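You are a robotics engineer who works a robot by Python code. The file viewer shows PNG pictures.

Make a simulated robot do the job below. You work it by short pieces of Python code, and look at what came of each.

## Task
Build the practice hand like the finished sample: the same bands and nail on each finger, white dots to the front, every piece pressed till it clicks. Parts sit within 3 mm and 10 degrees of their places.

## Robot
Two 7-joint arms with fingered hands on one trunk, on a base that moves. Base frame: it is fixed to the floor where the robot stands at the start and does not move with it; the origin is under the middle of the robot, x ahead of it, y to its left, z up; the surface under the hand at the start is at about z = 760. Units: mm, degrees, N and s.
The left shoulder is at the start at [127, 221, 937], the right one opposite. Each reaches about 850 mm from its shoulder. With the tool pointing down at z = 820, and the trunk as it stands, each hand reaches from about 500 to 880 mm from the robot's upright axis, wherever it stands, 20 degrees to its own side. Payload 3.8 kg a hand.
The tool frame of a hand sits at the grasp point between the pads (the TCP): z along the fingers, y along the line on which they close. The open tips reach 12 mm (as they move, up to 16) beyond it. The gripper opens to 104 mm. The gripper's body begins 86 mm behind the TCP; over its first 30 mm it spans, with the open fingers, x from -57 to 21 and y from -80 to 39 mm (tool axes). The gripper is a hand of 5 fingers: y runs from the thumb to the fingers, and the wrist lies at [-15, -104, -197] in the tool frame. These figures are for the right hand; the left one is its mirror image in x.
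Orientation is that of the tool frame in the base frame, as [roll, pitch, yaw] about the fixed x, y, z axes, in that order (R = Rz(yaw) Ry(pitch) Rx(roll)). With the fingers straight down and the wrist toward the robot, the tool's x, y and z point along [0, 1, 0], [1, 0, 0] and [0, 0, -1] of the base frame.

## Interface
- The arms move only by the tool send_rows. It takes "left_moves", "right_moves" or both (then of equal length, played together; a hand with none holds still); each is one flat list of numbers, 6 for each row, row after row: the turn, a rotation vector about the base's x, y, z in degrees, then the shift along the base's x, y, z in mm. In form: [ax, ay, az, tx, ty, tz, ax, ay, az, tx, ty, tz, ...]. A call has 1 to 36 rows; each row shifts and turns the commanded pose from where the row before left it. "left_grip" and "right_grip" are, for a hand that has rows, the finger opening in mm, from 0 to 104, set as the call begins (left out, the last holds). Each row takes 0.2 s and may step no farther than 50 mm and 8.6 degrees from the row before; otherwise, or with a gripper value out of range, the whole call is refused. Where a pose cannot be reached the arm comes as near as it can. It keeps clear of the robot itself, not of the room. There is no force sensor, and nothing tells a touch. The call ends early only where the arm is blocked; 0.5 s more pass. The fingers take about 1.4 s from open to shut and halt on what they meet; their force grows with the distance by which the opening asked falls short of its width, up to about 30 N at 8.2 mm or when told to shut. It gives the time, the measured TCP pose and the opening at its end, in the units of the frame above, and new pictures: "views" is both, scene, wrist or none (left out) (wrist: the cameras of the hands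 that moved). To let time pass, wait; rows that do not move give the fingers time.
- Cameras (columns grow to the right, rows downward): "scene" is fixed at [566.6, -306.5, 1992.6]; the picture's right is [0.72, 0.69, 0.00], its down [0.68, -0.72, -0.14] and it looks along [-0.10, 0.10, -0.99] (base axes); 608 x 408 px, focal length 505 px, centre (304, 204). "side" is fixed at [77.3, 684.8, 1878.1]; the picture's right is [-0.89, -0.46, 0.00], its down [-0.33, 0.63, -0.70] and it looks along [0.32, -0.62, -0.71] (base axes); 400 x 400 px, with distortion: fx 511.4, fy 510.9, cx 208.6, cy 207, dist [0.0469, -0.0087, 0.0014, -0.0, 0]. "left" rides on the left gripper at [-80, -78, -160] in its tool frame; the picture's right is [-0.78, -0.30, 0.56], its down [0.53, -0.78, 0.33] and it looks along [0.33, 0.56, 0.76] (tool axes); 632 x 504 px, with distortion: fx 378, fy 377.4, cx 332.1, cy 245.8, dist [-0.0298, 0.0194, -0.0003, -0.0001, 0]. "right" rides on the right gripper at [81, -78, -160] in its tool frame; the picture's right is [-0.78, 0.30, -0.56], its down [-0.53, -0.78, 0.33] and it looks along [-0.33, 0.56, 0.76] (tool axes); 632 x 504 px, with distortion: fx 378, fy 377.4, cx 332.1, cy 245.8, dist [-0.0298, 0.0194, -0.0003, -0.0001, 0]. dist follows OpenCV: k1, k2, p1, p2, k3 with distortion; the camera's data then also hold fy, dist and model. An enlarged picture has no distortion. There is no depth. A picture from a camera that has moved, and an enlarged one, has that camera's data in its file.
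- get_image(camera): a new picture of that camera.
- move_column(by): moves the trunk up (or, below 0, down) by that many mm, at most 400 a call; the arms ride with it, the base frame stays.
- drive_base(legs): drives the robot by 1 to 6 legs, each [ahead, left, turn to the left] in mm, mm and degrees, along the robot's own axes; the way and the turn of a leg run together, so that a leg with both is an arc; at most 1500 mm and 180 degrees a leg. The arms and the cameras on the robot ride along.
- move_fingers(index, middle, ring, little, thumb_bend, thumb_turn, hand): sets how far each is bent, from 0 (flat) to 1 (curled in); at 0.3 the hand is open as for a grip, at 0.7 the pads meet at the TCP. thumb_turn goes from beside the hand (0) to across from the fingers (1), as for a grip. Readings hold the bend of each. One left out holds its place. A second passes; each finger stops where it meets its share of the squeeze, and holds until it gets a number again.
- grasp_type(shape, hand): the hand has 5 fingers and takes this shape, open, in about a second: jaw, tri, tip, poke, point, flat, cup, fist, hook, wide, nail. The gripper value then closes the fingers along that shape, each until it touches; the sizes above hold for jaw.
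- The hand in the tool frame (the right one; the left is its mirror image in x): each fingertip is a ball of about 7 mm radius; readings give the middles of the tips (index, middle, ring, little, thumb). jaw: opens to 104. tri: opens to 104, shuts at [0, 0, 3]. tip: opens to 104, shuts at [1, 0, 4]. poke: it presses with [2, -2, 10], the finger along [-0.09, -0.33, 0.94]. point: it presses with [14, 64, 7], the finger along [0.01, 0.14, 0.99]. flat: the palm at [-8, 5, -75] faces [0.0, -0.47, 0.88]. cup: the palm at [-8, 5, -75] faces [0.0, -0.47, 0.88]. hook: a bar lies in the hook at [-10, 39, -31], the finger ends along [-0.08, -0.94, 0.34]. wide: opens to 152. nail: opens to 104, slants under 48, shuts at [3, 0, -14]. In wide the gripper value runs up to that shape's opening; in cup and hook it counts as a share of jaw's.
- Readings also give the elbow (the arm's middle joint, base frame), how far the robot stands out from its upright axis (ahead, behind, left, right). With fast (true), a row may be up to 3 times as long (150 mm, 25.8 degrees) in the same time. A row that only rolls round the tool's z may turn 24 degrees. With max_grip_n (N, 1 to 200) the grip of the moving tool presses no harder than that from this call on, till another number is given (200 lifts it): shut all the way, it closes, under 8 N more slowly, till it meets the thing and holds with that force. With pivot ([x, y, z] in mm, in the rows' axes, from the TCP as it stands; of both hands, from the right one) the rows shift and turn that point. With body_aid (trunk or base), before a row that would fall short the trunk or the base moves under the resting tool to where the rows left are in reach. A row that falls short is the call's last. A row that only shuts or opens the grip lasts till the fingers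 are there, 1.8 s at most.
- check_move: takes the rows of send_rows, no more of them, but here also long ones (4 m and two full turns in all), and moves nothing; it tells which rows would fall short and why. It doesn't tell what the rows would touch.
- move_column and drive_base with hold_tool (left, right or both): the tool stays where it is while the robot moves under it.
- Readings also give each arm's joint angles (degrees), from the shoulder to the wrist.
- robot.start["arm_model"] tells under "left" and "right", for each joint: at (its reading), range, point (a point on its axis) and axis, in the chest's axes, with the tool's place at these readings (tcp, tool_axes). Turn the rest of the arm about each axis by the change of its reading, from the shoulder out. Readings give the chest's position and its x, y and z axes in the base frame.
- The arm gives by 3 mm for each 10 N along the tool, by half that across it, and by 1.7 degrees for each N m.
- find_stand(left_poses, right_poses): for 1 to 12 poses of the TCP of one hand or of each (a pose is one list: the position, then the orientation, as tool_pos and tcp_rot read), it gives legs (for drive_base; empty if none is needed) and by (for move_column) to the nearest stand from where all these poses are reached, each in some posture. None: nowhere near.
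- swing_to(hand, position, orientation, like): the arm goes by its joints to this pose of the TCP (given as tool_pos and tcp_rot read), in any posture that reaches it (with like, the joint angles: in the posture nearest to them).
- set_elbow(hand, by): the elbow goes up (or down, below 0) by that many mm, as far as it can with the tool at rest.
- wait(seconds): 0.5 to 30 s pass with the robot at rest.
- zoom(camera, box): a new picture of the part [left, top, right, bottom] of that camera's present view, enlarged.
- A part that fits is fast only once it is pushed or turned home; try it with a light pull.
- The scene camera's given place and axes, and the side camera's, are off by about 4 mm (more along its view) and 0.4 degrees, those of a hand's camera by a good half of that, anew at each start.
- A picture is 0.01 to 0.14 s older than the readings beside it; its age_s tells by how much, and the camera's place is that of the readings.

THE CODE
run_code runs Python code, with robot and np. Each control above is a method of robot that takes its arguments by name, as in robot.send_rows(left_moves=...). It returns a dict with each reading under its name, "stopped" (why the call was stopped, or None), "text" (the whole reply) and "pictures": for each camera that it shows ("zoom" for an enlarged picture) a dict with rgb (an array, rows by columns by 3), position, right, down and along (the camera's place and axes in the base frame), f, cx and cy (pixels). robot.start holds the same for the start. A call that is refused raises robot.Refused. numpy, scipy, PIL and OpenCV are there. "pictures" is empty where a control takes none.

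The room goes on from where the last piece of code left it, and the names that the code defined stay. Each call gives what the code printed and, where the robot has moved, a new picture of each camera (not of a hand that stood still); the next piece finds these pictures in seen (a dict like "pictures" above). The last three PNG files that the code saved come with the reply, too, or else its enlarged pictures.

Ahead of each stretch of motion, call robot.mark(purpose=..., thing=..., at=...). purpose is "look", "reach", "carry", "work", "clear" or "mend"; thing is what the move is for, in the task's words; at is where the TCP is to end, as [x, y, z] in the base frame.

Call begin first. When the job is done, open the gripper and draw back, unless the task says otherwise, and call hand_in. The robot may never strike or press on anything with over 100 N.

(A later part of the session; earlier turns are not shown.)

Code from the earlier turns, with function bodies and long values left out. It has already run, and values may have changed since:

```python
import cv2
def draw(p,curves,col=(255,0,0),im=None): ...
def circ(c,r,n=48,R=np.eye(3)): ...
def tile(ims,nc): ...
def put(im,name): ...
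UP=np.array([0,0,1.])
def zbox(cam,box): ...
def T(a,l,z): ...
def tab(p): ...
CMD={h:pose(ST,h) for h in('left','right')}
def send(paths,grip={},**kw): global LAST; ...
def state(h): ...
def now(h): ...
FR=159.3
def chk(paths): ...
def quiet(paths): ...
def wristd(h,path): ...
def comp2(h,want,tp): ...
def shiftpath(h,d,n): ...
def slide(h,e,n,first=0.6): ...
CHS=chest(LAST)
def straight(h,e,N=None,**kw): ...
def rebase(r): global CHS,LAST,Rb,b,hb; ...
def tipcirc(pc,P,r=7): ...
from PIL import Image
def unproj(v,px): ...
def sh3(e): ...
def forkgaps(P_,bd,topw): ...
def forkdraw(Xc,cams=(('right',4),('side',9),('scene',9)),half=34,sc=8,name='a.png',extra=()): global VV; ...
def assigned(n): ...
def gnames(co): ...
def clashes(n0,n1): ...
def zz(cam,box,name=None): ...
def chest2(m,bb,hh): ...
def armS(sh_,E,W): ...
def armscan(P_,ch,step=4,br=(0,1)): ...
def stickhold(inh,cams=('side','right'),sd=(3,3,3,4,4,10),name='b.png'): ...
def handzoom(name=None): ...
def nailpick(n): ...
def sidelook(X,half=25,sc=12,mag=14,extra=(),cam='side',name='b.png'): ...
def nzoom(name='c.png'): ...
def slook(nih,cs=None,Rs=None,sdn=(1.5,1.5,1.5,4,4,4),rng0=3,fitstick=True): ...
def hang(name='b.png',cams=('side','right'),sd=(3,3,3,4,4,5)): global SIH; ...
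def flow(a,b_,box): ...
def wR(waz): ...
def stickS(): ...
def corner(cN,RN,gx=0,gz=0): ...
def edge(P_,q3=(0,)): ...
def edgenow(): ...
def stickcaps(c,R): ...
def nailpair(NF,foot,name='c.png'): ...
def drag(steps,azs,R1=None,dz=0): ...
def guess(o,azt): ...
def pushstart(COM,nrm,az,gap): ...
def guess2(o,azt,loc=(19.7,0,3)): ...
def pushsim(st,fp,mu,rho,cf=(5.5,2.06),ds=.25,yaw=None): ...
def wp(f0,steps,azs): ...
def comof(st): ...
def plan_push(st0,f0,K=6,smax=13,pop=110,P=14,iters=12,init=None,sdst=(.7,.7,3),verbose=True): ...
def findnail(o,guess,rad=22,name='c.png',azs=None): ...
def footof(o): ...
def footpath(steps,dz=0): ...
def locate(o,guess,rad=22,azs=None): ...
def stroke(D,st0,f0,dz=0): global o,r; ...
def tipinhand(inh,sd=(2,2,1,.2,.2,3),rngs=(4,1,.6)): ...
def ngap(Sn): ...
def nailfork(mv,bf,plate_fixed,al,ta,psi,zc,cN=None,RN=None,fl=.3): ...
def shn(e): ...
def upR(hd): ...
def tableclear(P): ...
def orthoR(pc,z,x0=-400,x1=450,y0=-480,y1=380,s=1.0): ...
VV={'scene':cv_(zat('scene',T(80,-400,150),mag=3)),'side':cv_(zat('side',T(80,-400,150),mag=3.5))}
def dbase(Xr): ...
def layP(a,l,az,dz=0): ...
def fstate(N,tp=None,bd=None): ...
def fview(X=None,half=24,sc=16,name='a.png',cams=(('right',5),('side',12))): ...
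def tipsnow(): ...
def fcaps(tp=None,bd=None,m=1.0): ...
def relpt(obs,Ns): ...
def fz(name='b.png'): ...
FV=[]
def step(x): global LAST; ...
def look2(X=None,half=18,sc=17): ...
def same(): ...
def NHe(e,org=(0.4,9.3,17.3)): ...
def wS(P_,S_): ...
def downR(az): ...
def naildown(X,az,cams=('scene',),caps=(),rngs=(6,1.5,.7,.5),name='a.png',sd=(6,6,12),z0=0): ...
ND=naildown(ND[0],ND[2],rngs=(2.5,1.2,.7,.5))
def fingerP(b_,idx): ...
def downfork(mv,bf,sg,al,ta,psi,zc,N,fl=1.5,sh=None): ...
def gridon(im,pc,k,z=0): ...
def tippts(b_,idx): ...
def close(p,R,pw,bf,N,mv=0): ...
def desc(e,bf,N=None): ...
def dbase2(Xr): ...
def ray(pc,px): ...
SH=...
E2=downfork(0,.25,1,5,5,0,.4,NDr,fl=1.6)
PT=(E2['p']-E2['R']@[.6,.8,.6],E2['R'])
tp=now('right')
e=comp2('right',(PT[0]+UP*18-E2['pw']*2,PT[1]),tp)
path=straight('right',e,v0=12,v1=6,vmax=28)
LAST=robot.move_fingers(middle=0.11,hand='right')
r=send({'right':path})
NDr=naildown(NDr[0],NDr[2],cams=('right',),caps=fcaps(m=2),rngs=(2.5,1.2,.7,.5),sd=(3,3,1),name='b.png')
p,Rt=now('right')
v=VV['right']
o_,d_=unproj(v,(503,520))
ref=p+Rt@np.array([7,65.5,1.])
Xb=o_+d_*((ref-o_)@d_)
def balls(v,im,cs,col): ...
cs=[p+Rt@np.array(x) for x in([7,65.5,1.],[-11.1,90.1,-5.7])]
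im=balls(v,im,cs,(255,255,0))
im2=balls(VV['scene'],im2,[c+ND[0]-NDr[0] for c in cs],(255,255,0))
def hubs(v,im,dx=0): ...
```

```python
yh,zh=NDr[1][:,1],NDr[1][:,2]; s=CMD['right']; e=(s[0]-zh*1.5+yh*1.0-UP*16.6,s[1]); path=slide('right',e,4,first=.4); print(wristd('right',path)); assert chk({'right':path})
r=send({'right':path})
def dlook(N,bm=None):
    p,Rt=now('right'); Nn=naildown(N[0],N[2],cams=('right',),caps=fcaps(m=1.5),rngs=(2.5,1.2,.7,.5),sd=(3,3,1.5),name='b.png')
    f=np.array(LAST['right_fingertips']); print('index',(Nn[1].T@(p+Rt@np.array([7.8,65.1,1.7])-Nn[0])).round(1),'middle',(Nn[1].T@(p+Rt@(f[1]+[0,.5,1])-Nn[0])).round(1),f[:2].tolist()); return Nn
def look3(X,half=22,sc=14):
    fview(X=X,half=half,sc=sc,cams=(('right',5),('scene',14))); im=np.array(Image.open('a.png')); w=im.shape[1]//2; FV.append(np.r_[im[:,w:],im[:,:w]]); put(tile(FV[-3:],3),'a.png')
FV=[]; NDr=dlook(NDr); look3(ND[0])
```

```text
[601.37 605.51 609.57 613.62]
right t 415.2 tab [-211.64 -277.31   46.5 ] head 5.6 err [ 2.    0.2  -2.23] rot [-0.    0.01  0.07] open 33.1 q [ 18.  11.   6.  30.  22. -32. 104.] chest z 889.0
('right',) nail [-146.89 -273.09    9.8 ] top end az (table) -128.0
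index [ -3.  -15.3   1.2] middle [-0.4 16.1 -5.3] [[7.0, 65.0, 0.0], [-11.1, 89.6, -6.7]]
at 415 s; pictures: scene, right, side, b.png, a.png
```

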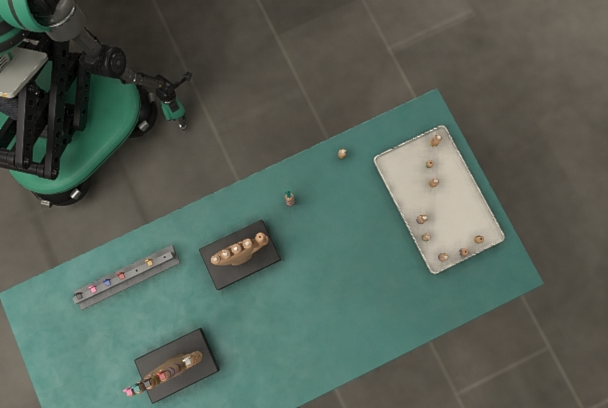

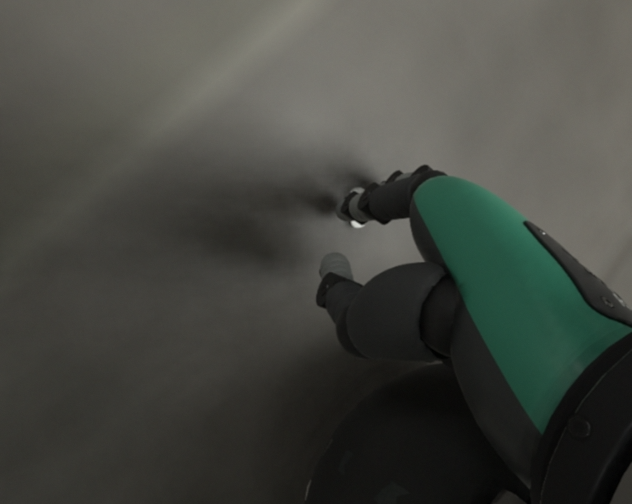

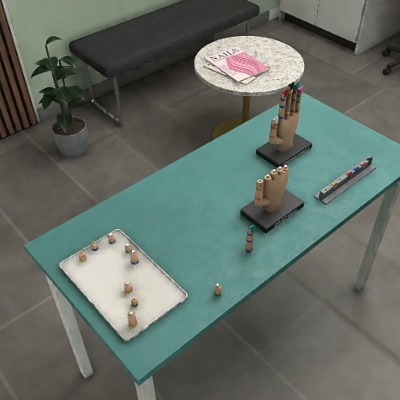

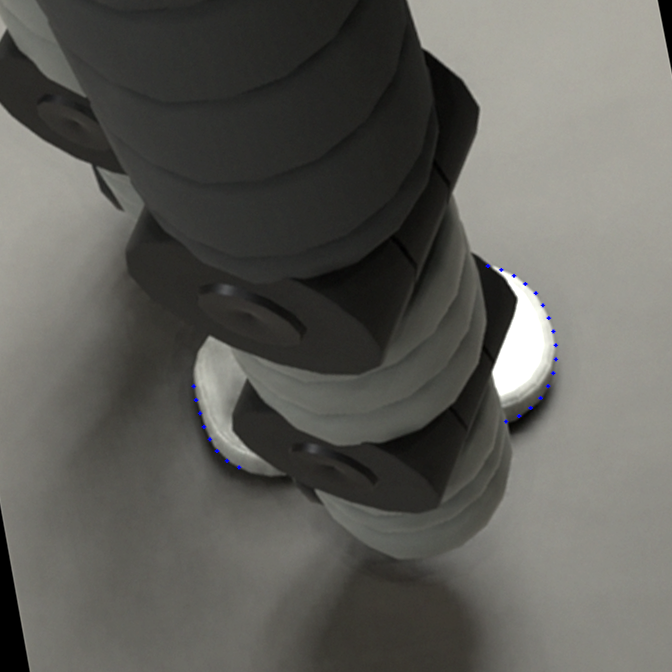

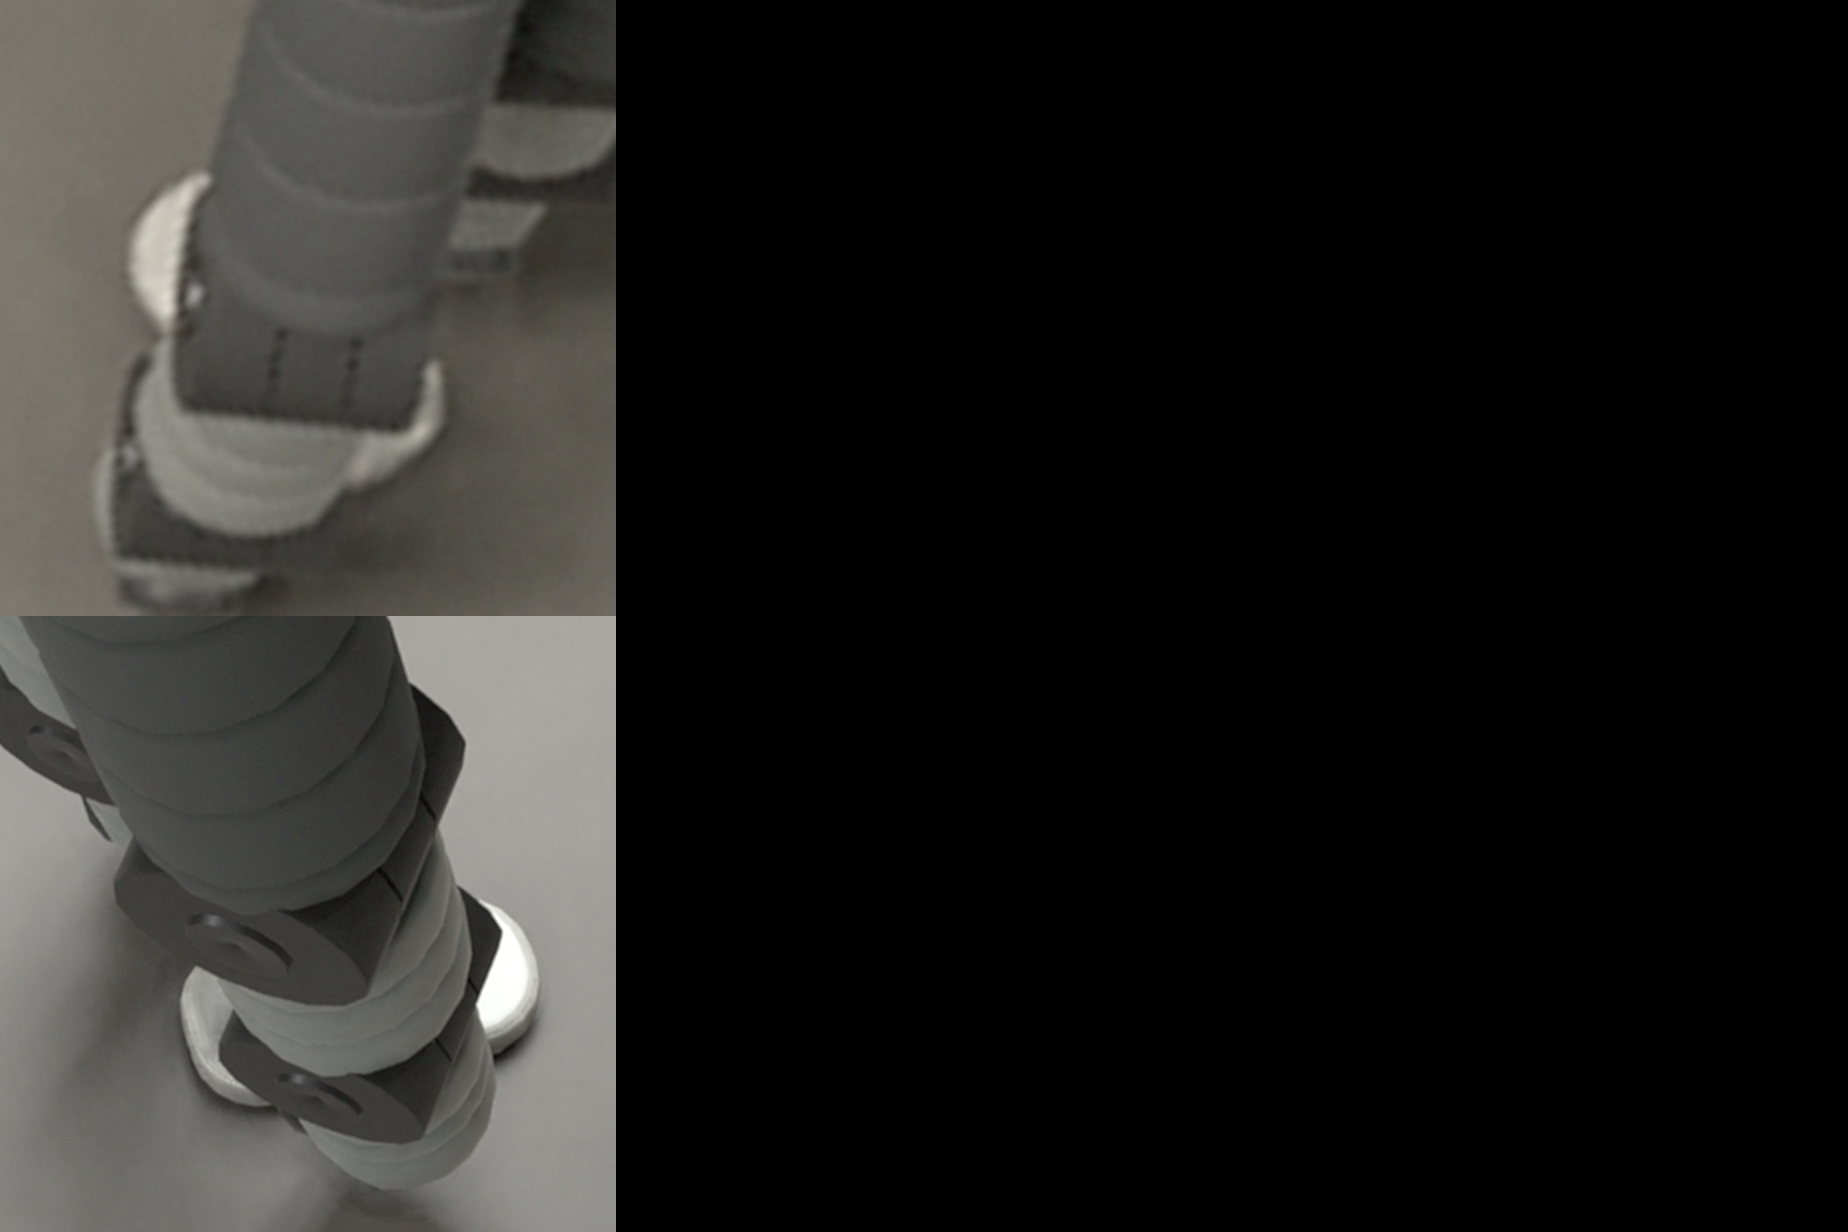

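```python
yh,zh=NDr[1][:,1],NDr[1][:,2]; path=shiftpath('right',yh*2.4-zh*0.4-UP*1.4,2); assert chk({'right':path}); r=send({'right':path}); NDr=dlook(NDr); look3(ND[0])
```

```text
right t 415.8 tab [-211.75 -279.28   43.5 ] head 5.5 err [-0.25 -0.6  -3.83] rot [-0.1  -0.01  0.07] open 33.1 q [ 18.  11.   6.  28.  23. -31. 104.] chest z 889.0
('right',) nail [-145.62 -273.73    9.8 ] top end az (table) -130.0
index [ -1.  -13.5   1.4] middle [ 1.6 17.7 -6.1] [[7.0, 65.0, 0.0], [-11.1, 89.6, -6.7]]
at 416 s; pictures: scene, side, b.png, a.png
```

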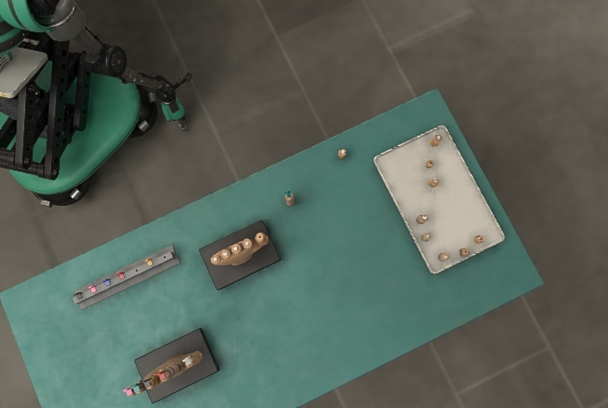

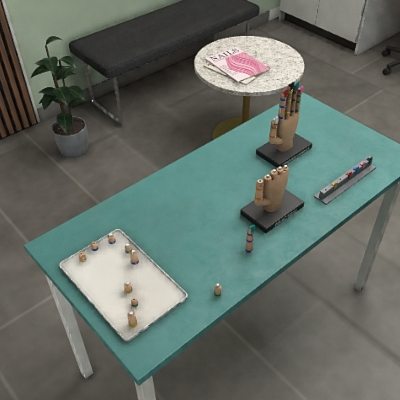

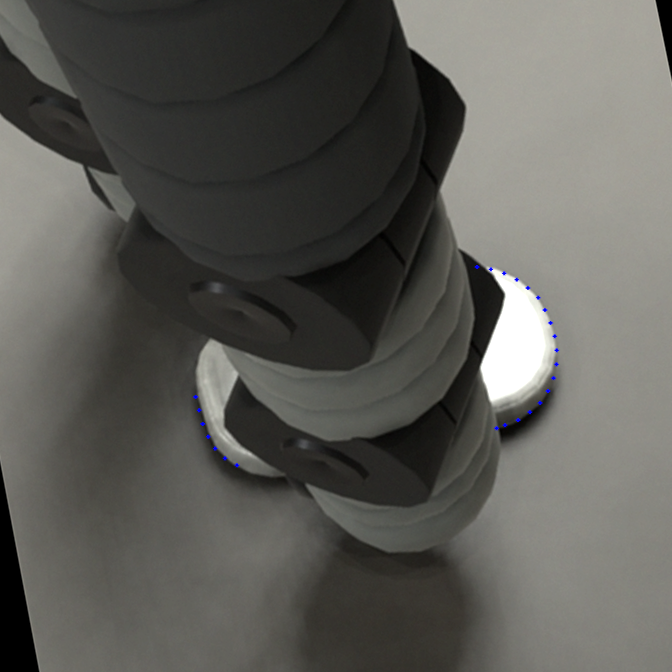

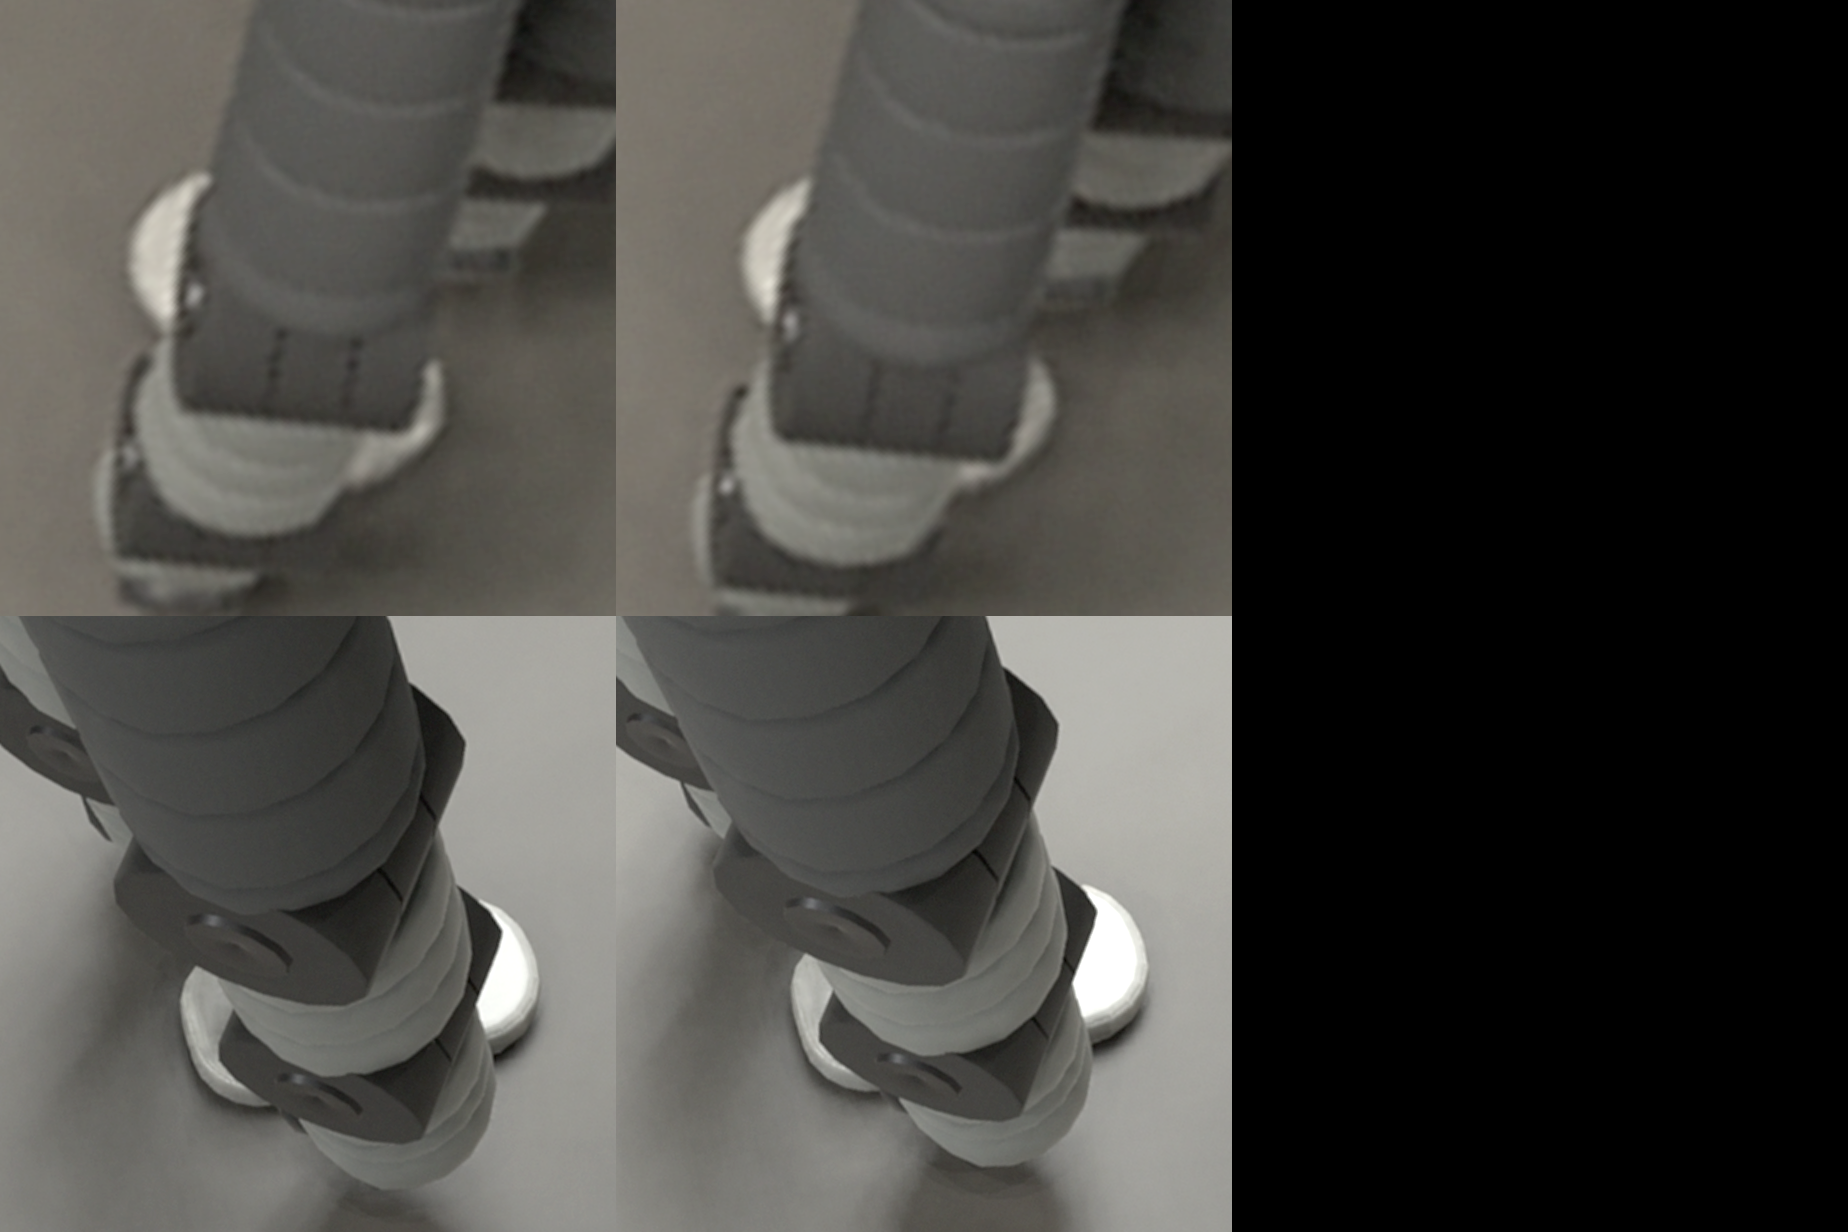

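```python
NZ=[]
def fz2(name='b.png'):
    q=zbox('right',[325,160,410,240]); NZ.append((LAST['clock'],np.clip(255*(q['rgb']/255.)**.65*1.1,0,255).astype(np.uint8))); put(tile([i for t,i in NZ[-3:]],3),name)
    g=lambda im:cv2.GaussianBlur(cv2.cvtColor(im,cv2.COLOR_RGB2GRAY).astype(np.float32),(0,0),1.2); o=[]
    if len(NZ)>1:
        for nm,(x0,y0,x1,y1) in BX.items():
            a_,b_=g(NZ[0][1]),g(NZ[-1][1]); m=28; X0,Y0=max(x0-m,0),max(y0-m,0); r_=cv2.matchTemplate(b_[Y0:y1+m,X0:x1+m],a_[y0:y1,x0:x1],cv2.TM_CCOEFF_NORMED); j,i=np.unravel_index(r_.argmax(),r_.shape); o.append((nm,int(i+X0-x0),int(j+Y0-y0),round(float(r_.max()),2)))
    print(LAST['clock'],LAST['right_bend'][:2],LAST['right_fingertips'][:2],o)
BX={}
fz2(); LAST=robot.move_fingers(middle=0.16,hand='right'); fz2(); state('right'); look3(ND[0]); print(NZ[0][1].shape)
```

```text
415.8 [0.25, 0.11] [[7.0, 65.0, 0.0], [-11.1, 89.6, -6.7]] []
416.6 [0.25, 0.16] [[7.0, 65.0, 0.0], [-11.2, 83.1, -3.2]] []
right t 416.6 tab [-211.49 -279.39   43.5 ] head 5.5 err [ 0.01 -0.72 -3.83] rot [-0.1  -0.01  0.07] open 33.1 q [ 18.  11.   6.  28.  23. -31. 104.] chest z 889.0
(504, 632, 3)
at 417 s; pictures: scene, side, b.png, a.png
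```

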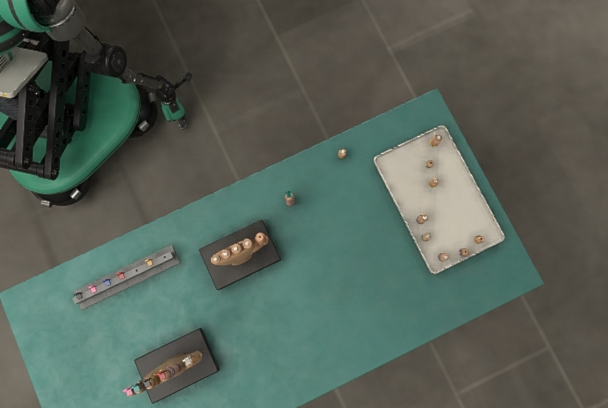

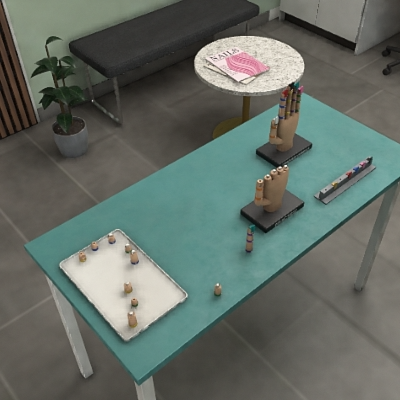

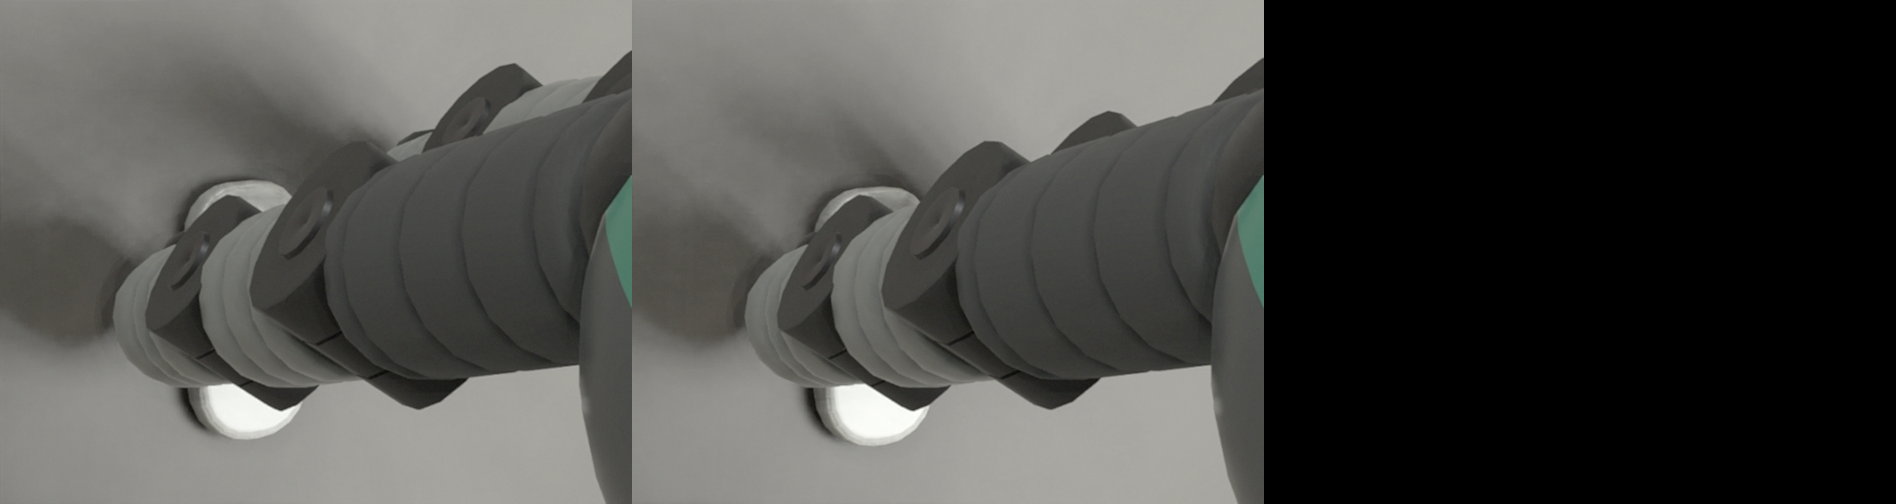

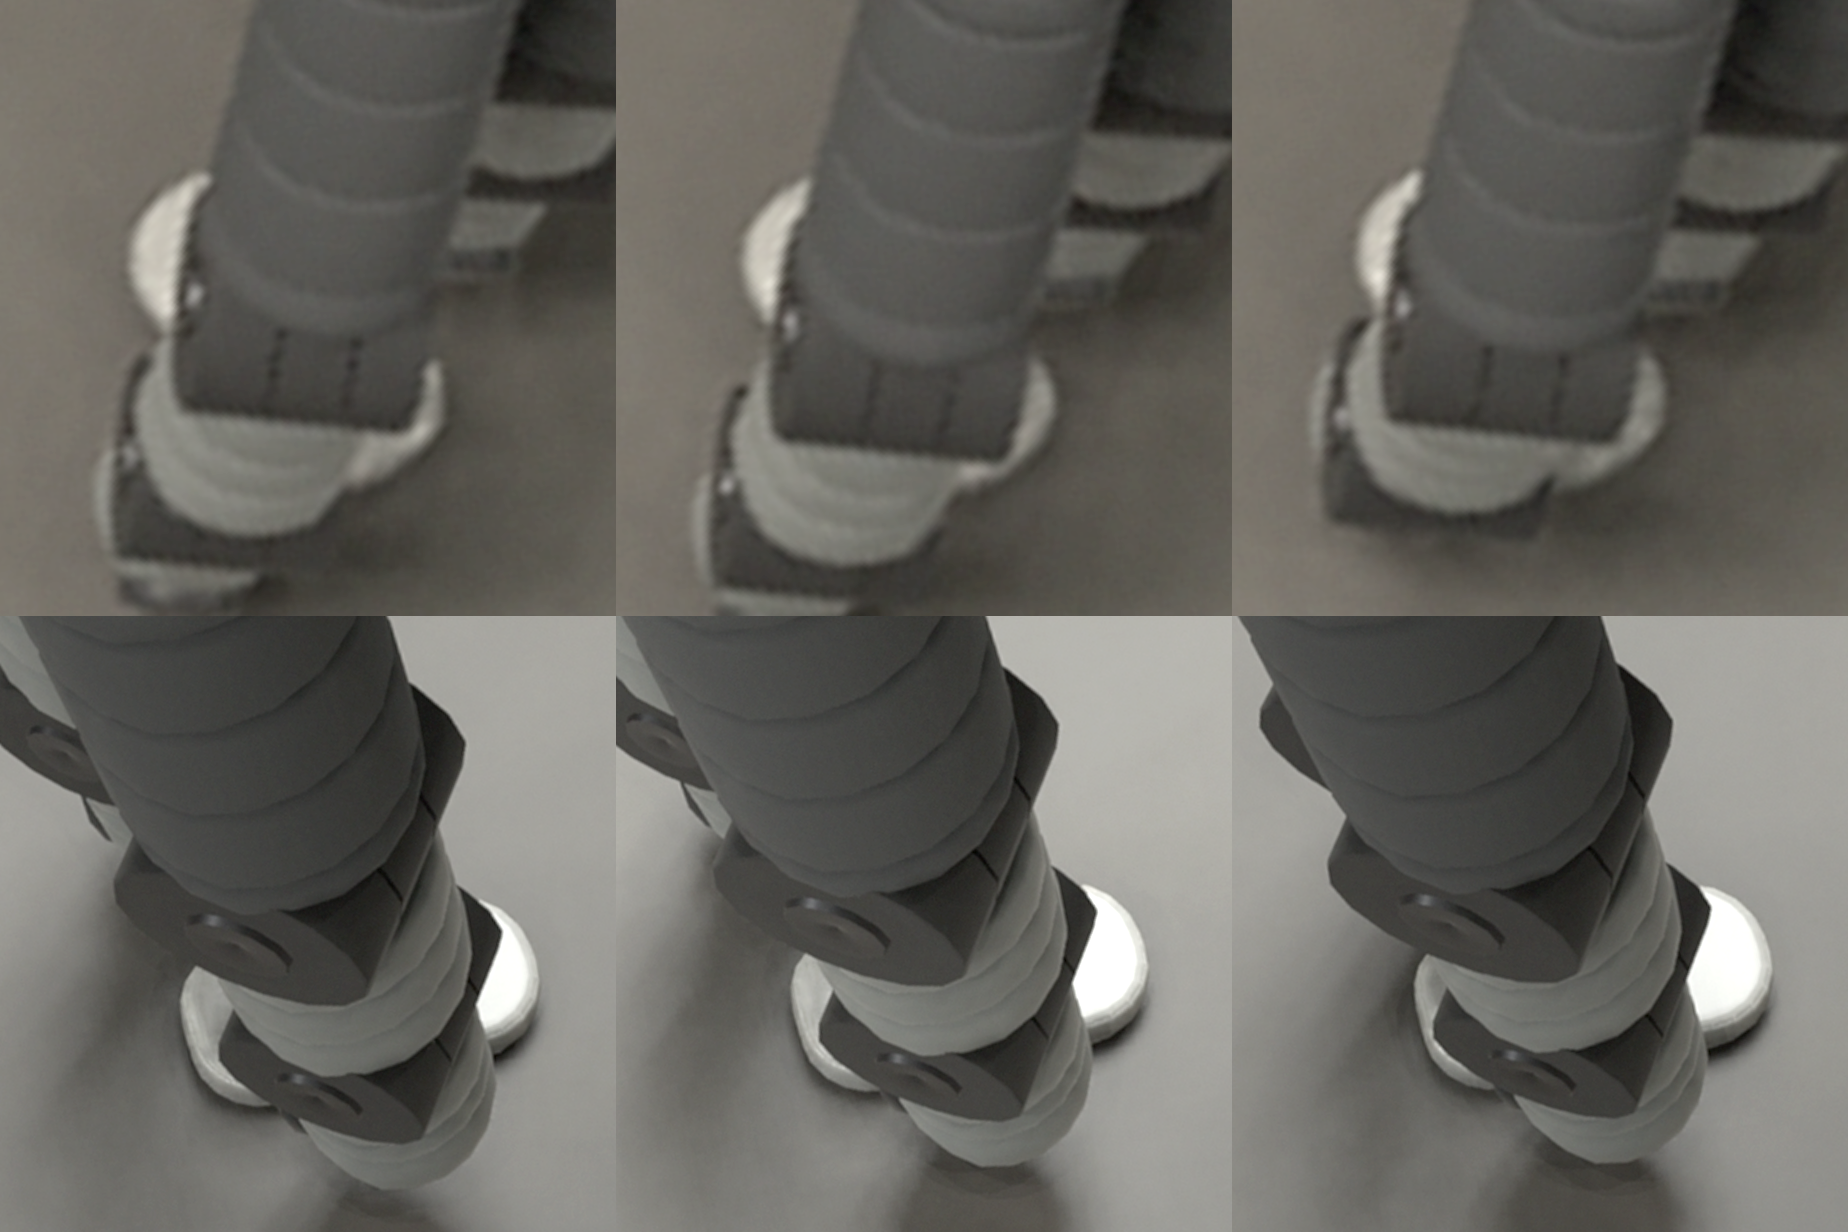

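```python
def dlook(N,az=None,sa=1.5):
    p,Rt=now('right'); Nn=naildown(N[0],N[2] if az is None else az,cams=('right',),caps=fcaps(m=0.3),rngs=(1.5,1.2,.7,.5),sd=(3,3,sa),name='c.png')
    f=np.array(LAST['right_fingertips']); print('index',(Nn[1].T@(p+Rt@np.array([7.6,65.2,1.5])-Nn[0])).round(1),'middle',(Nn[1].T@(p+Rt@(f[1]+[0,.5,1])-Nn[0])).round(1),f[:2].tolist()); return Nn
NDr=dlook(NDr,-128.5+FR-180)
NDs=naildown(ND[0],ND[2],cams=('scene',),caps=[(c+ND[0]-NDr[0]+T(0,0,0),r_) for c,r_ in fcaps(m=1)],rngs=(1.5,1.2,.7,.5),sd=(3,3,3),name='d.png'); print('scene shift in nail axes',(ND[1].T@(NDs[0]-ND[0])).round(1))
```

```text
('right',) nail [-146.23 -274.09    9.8 ] top end az (table) -130.4
index [ -1.2 -12.8   0.7] middle [ 1.3 13.6 -1.2] [[7.0, 65.0, 0.0], [-11.2, 83.1, -3.2]]
('scene',) nail [-145.   -274.45    9.8 ] top end az (table) -130.3
scene shift in nail axes [0.  0.4 0.5]
at 417 s; pictures: c.png, d.png
```

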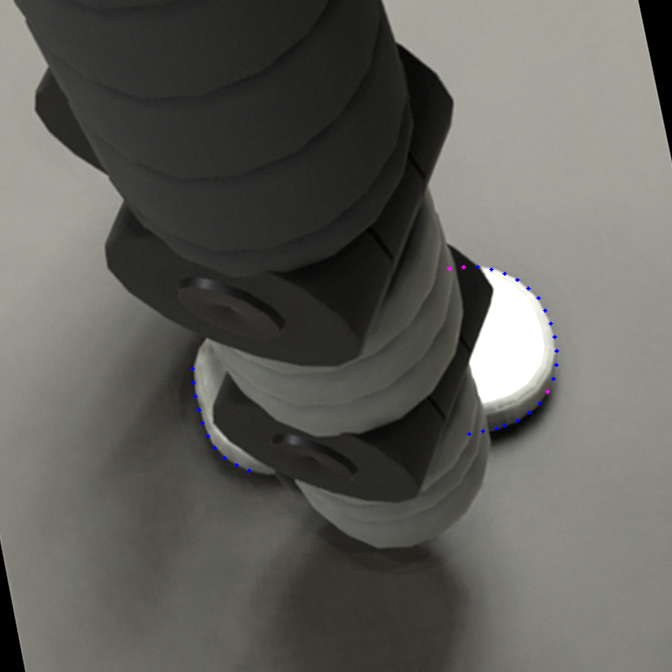

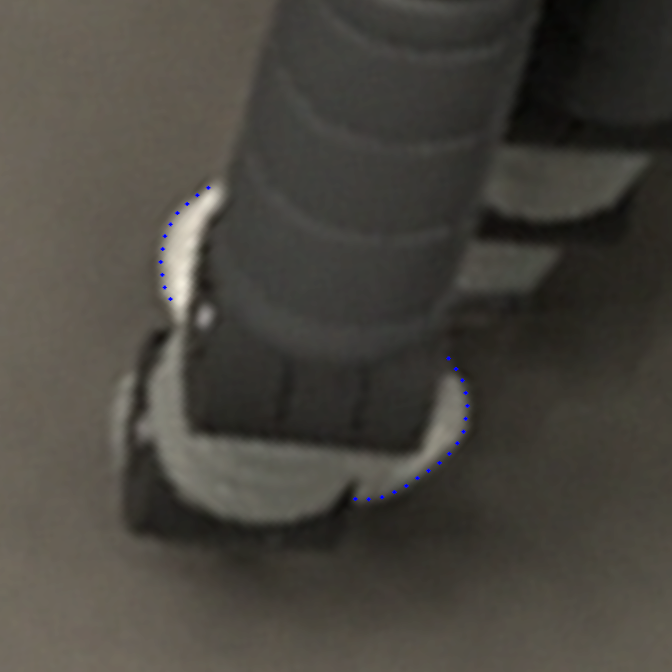

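```python
BX={'index':(130,225,230,330),'nail top':(195,400,290,450),'nail low':(205,178,290,200),'middle':(440,105,510,135)}
NZ=NZ[-1:]
LAST=robot.move_fingers(middle=0.169,hand='right'); fz2(); state('right')
```

```text
417.6 [0.25, 0.16] [[7.0, 65.0, 0.0], [-11.2, 83.1, -3.2]] [('index', 0, 0, 1.0), ('nail top', 0, 0, 1.0), ('nail low', 0, 0, 1.0), ('middle', 0, 0, 1.0)]
right t 417.6 tab [-211.59 -279.43   43.5 ] head 5.5 err [-0.09 -0.75 -3.83] rot [-0.1  -0.01  0.07] open 33.1 q [ 18.  11.   6.  28.  23. -31. 104.] chest z 889.0
at 418 s; pictures: scene, side, b.png
```

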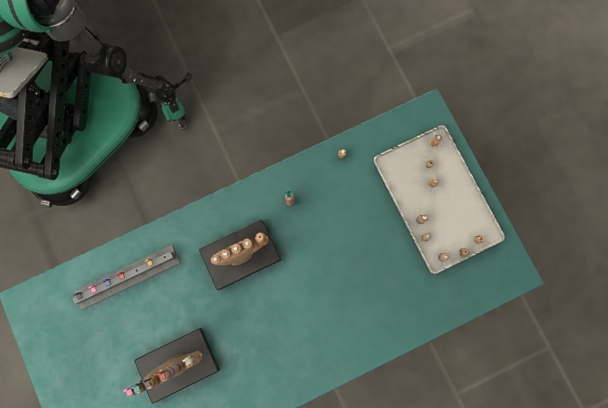

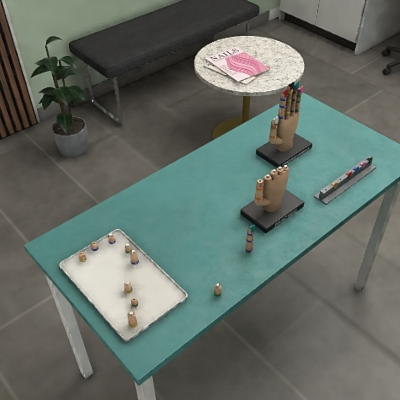

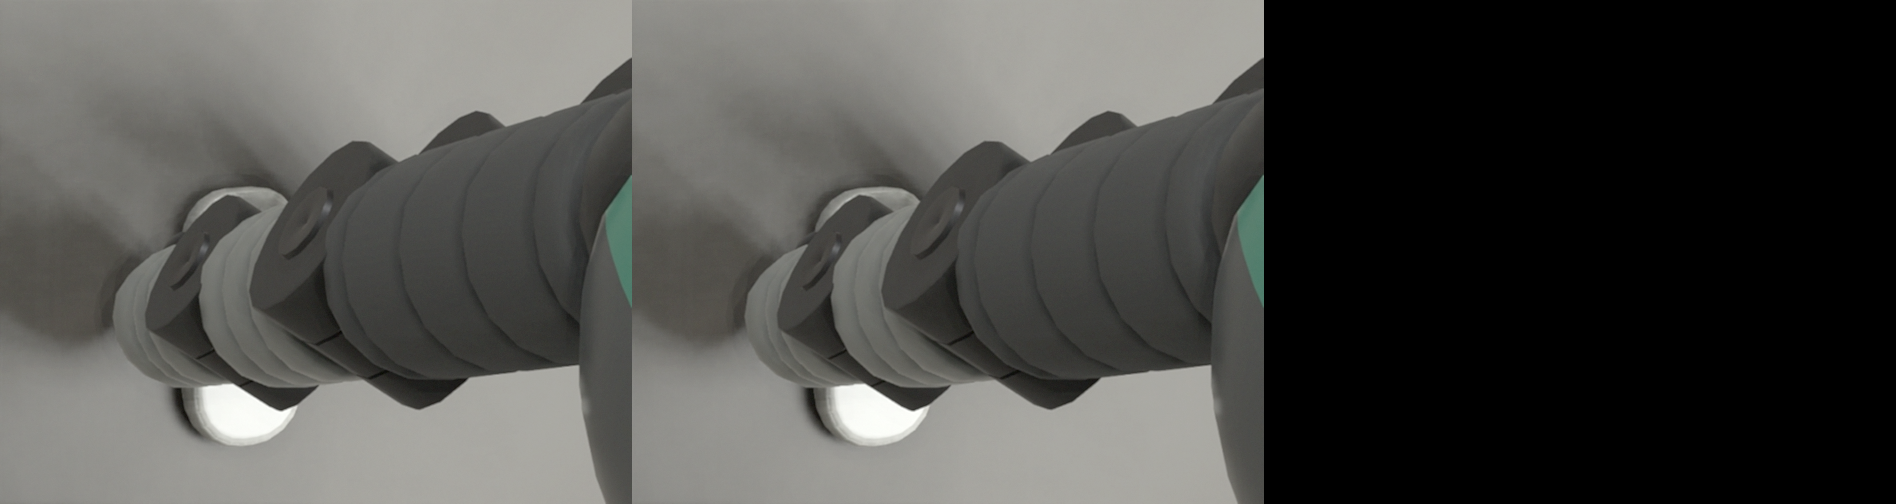

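```python
LAST=robot.move_fingers(middle=0.175,hand='right'); fz2(); state('right')
```

```text
419.0 [0.23, 0.17] [[6.6, 68.3, -1.7], [-10.7, 80.3, -2.2]] [('index', 16, -28, 0.87), ('nail top', -8, -15, 0.72), ('nail low', 28, -12, 0.42), ('middle', 15, -21, 0.98)]
right t 419.0 tab [-211.21 -279.29   43.3 ] head 5.8 err [ 0.29 -0.61 -4.03] rot [-0.06 -0.21  0.3 ] open 35.5 q [ 18.  11.   6.  28.  22. -32. 104.] chest z 889.0
at 419 s; pictures: scene, side, b.png
```

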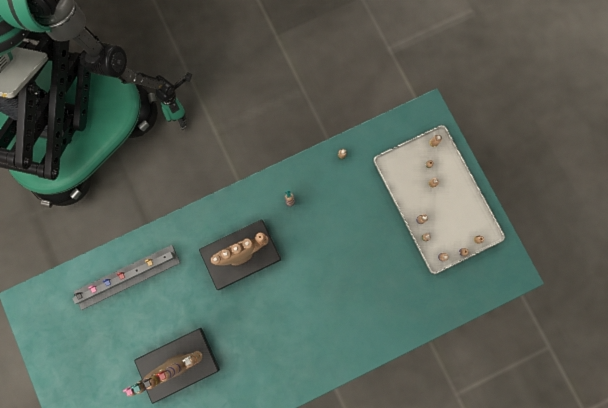

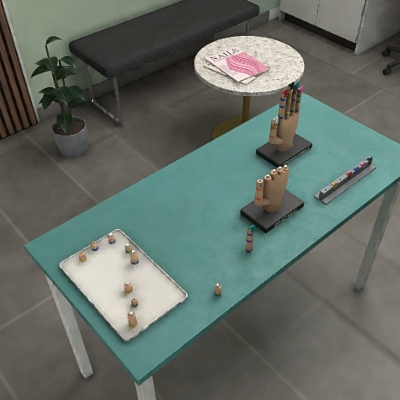

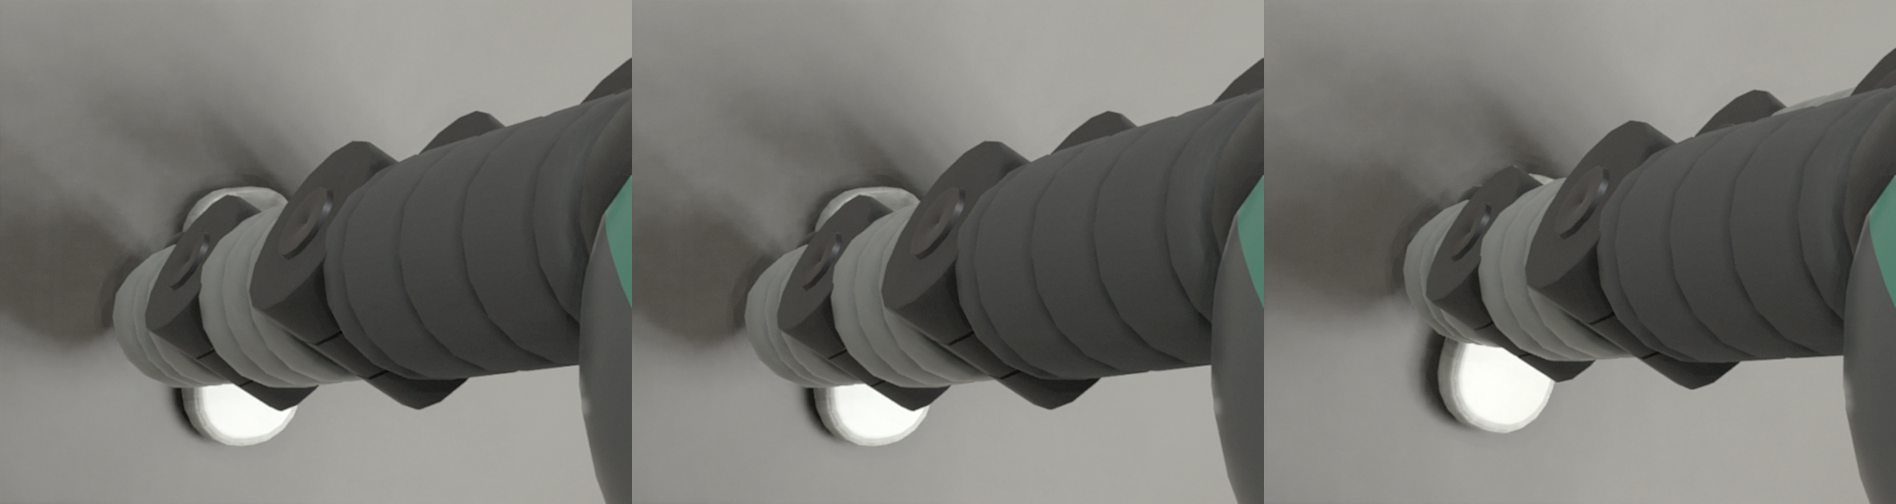

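```python
print(tipsnow()[:2].tolist())
for i in range(2):
    LAST=robot.wait(seconds=0.6); fz2(); state('right'); print(tipsnow()[:2].tolist())
look3(ND[0])
```

```text
[[7.7, 66.6, -1.7], [-11.7, 80.6, -2.1]]
420.2 [0.22, 0.18] [[6.9, 69.4, -2.4], [-10.3, 79.1, -1.9]] [('index', 9, -28, 0.88), ('nail top', 22, -28, 0.43), ('nail low', 11, 2, 0.24), ('middle', -16, 11, 0.71)]
right t 420.2 tab [-211.9  -279.44   43.4 ] head 5.6 err [-0.4  -0.77 -3.93] rot [-0.08 -0.11  0.18] open 36.2 q [ 18.  11.   6.  28.  23. -31. 104.] chest z 889.0
[[8.2, 68.9, -3.1], [-10.8, 80.6, -3.5]]
420.8 [0.22, 0.17] [[6.9, 69.4, -2.4], [-11.0, 81.3, -2.2]] [('index', 9, -28, 0.88), ('nail top', 20, -28, 0.51), ('nail low', 11, 2, 0.24), ('middle', -16, 11, 0.71)]
right t 420.8 tab [-211.49 -279.39   43.5 ] head 5.6 err [ 0.01 -0.72 -3.83] rot [-0.12  0.08  0.15] open 36.2 q [ 18.  11.   6.  28.  23. -31. 104.] chest z 889.0
[[8.2, 68.6, -3.1], [-11.7, 80.5, -3.4]]
at 421 s; pictures: scene, side, b.png, a.png
```

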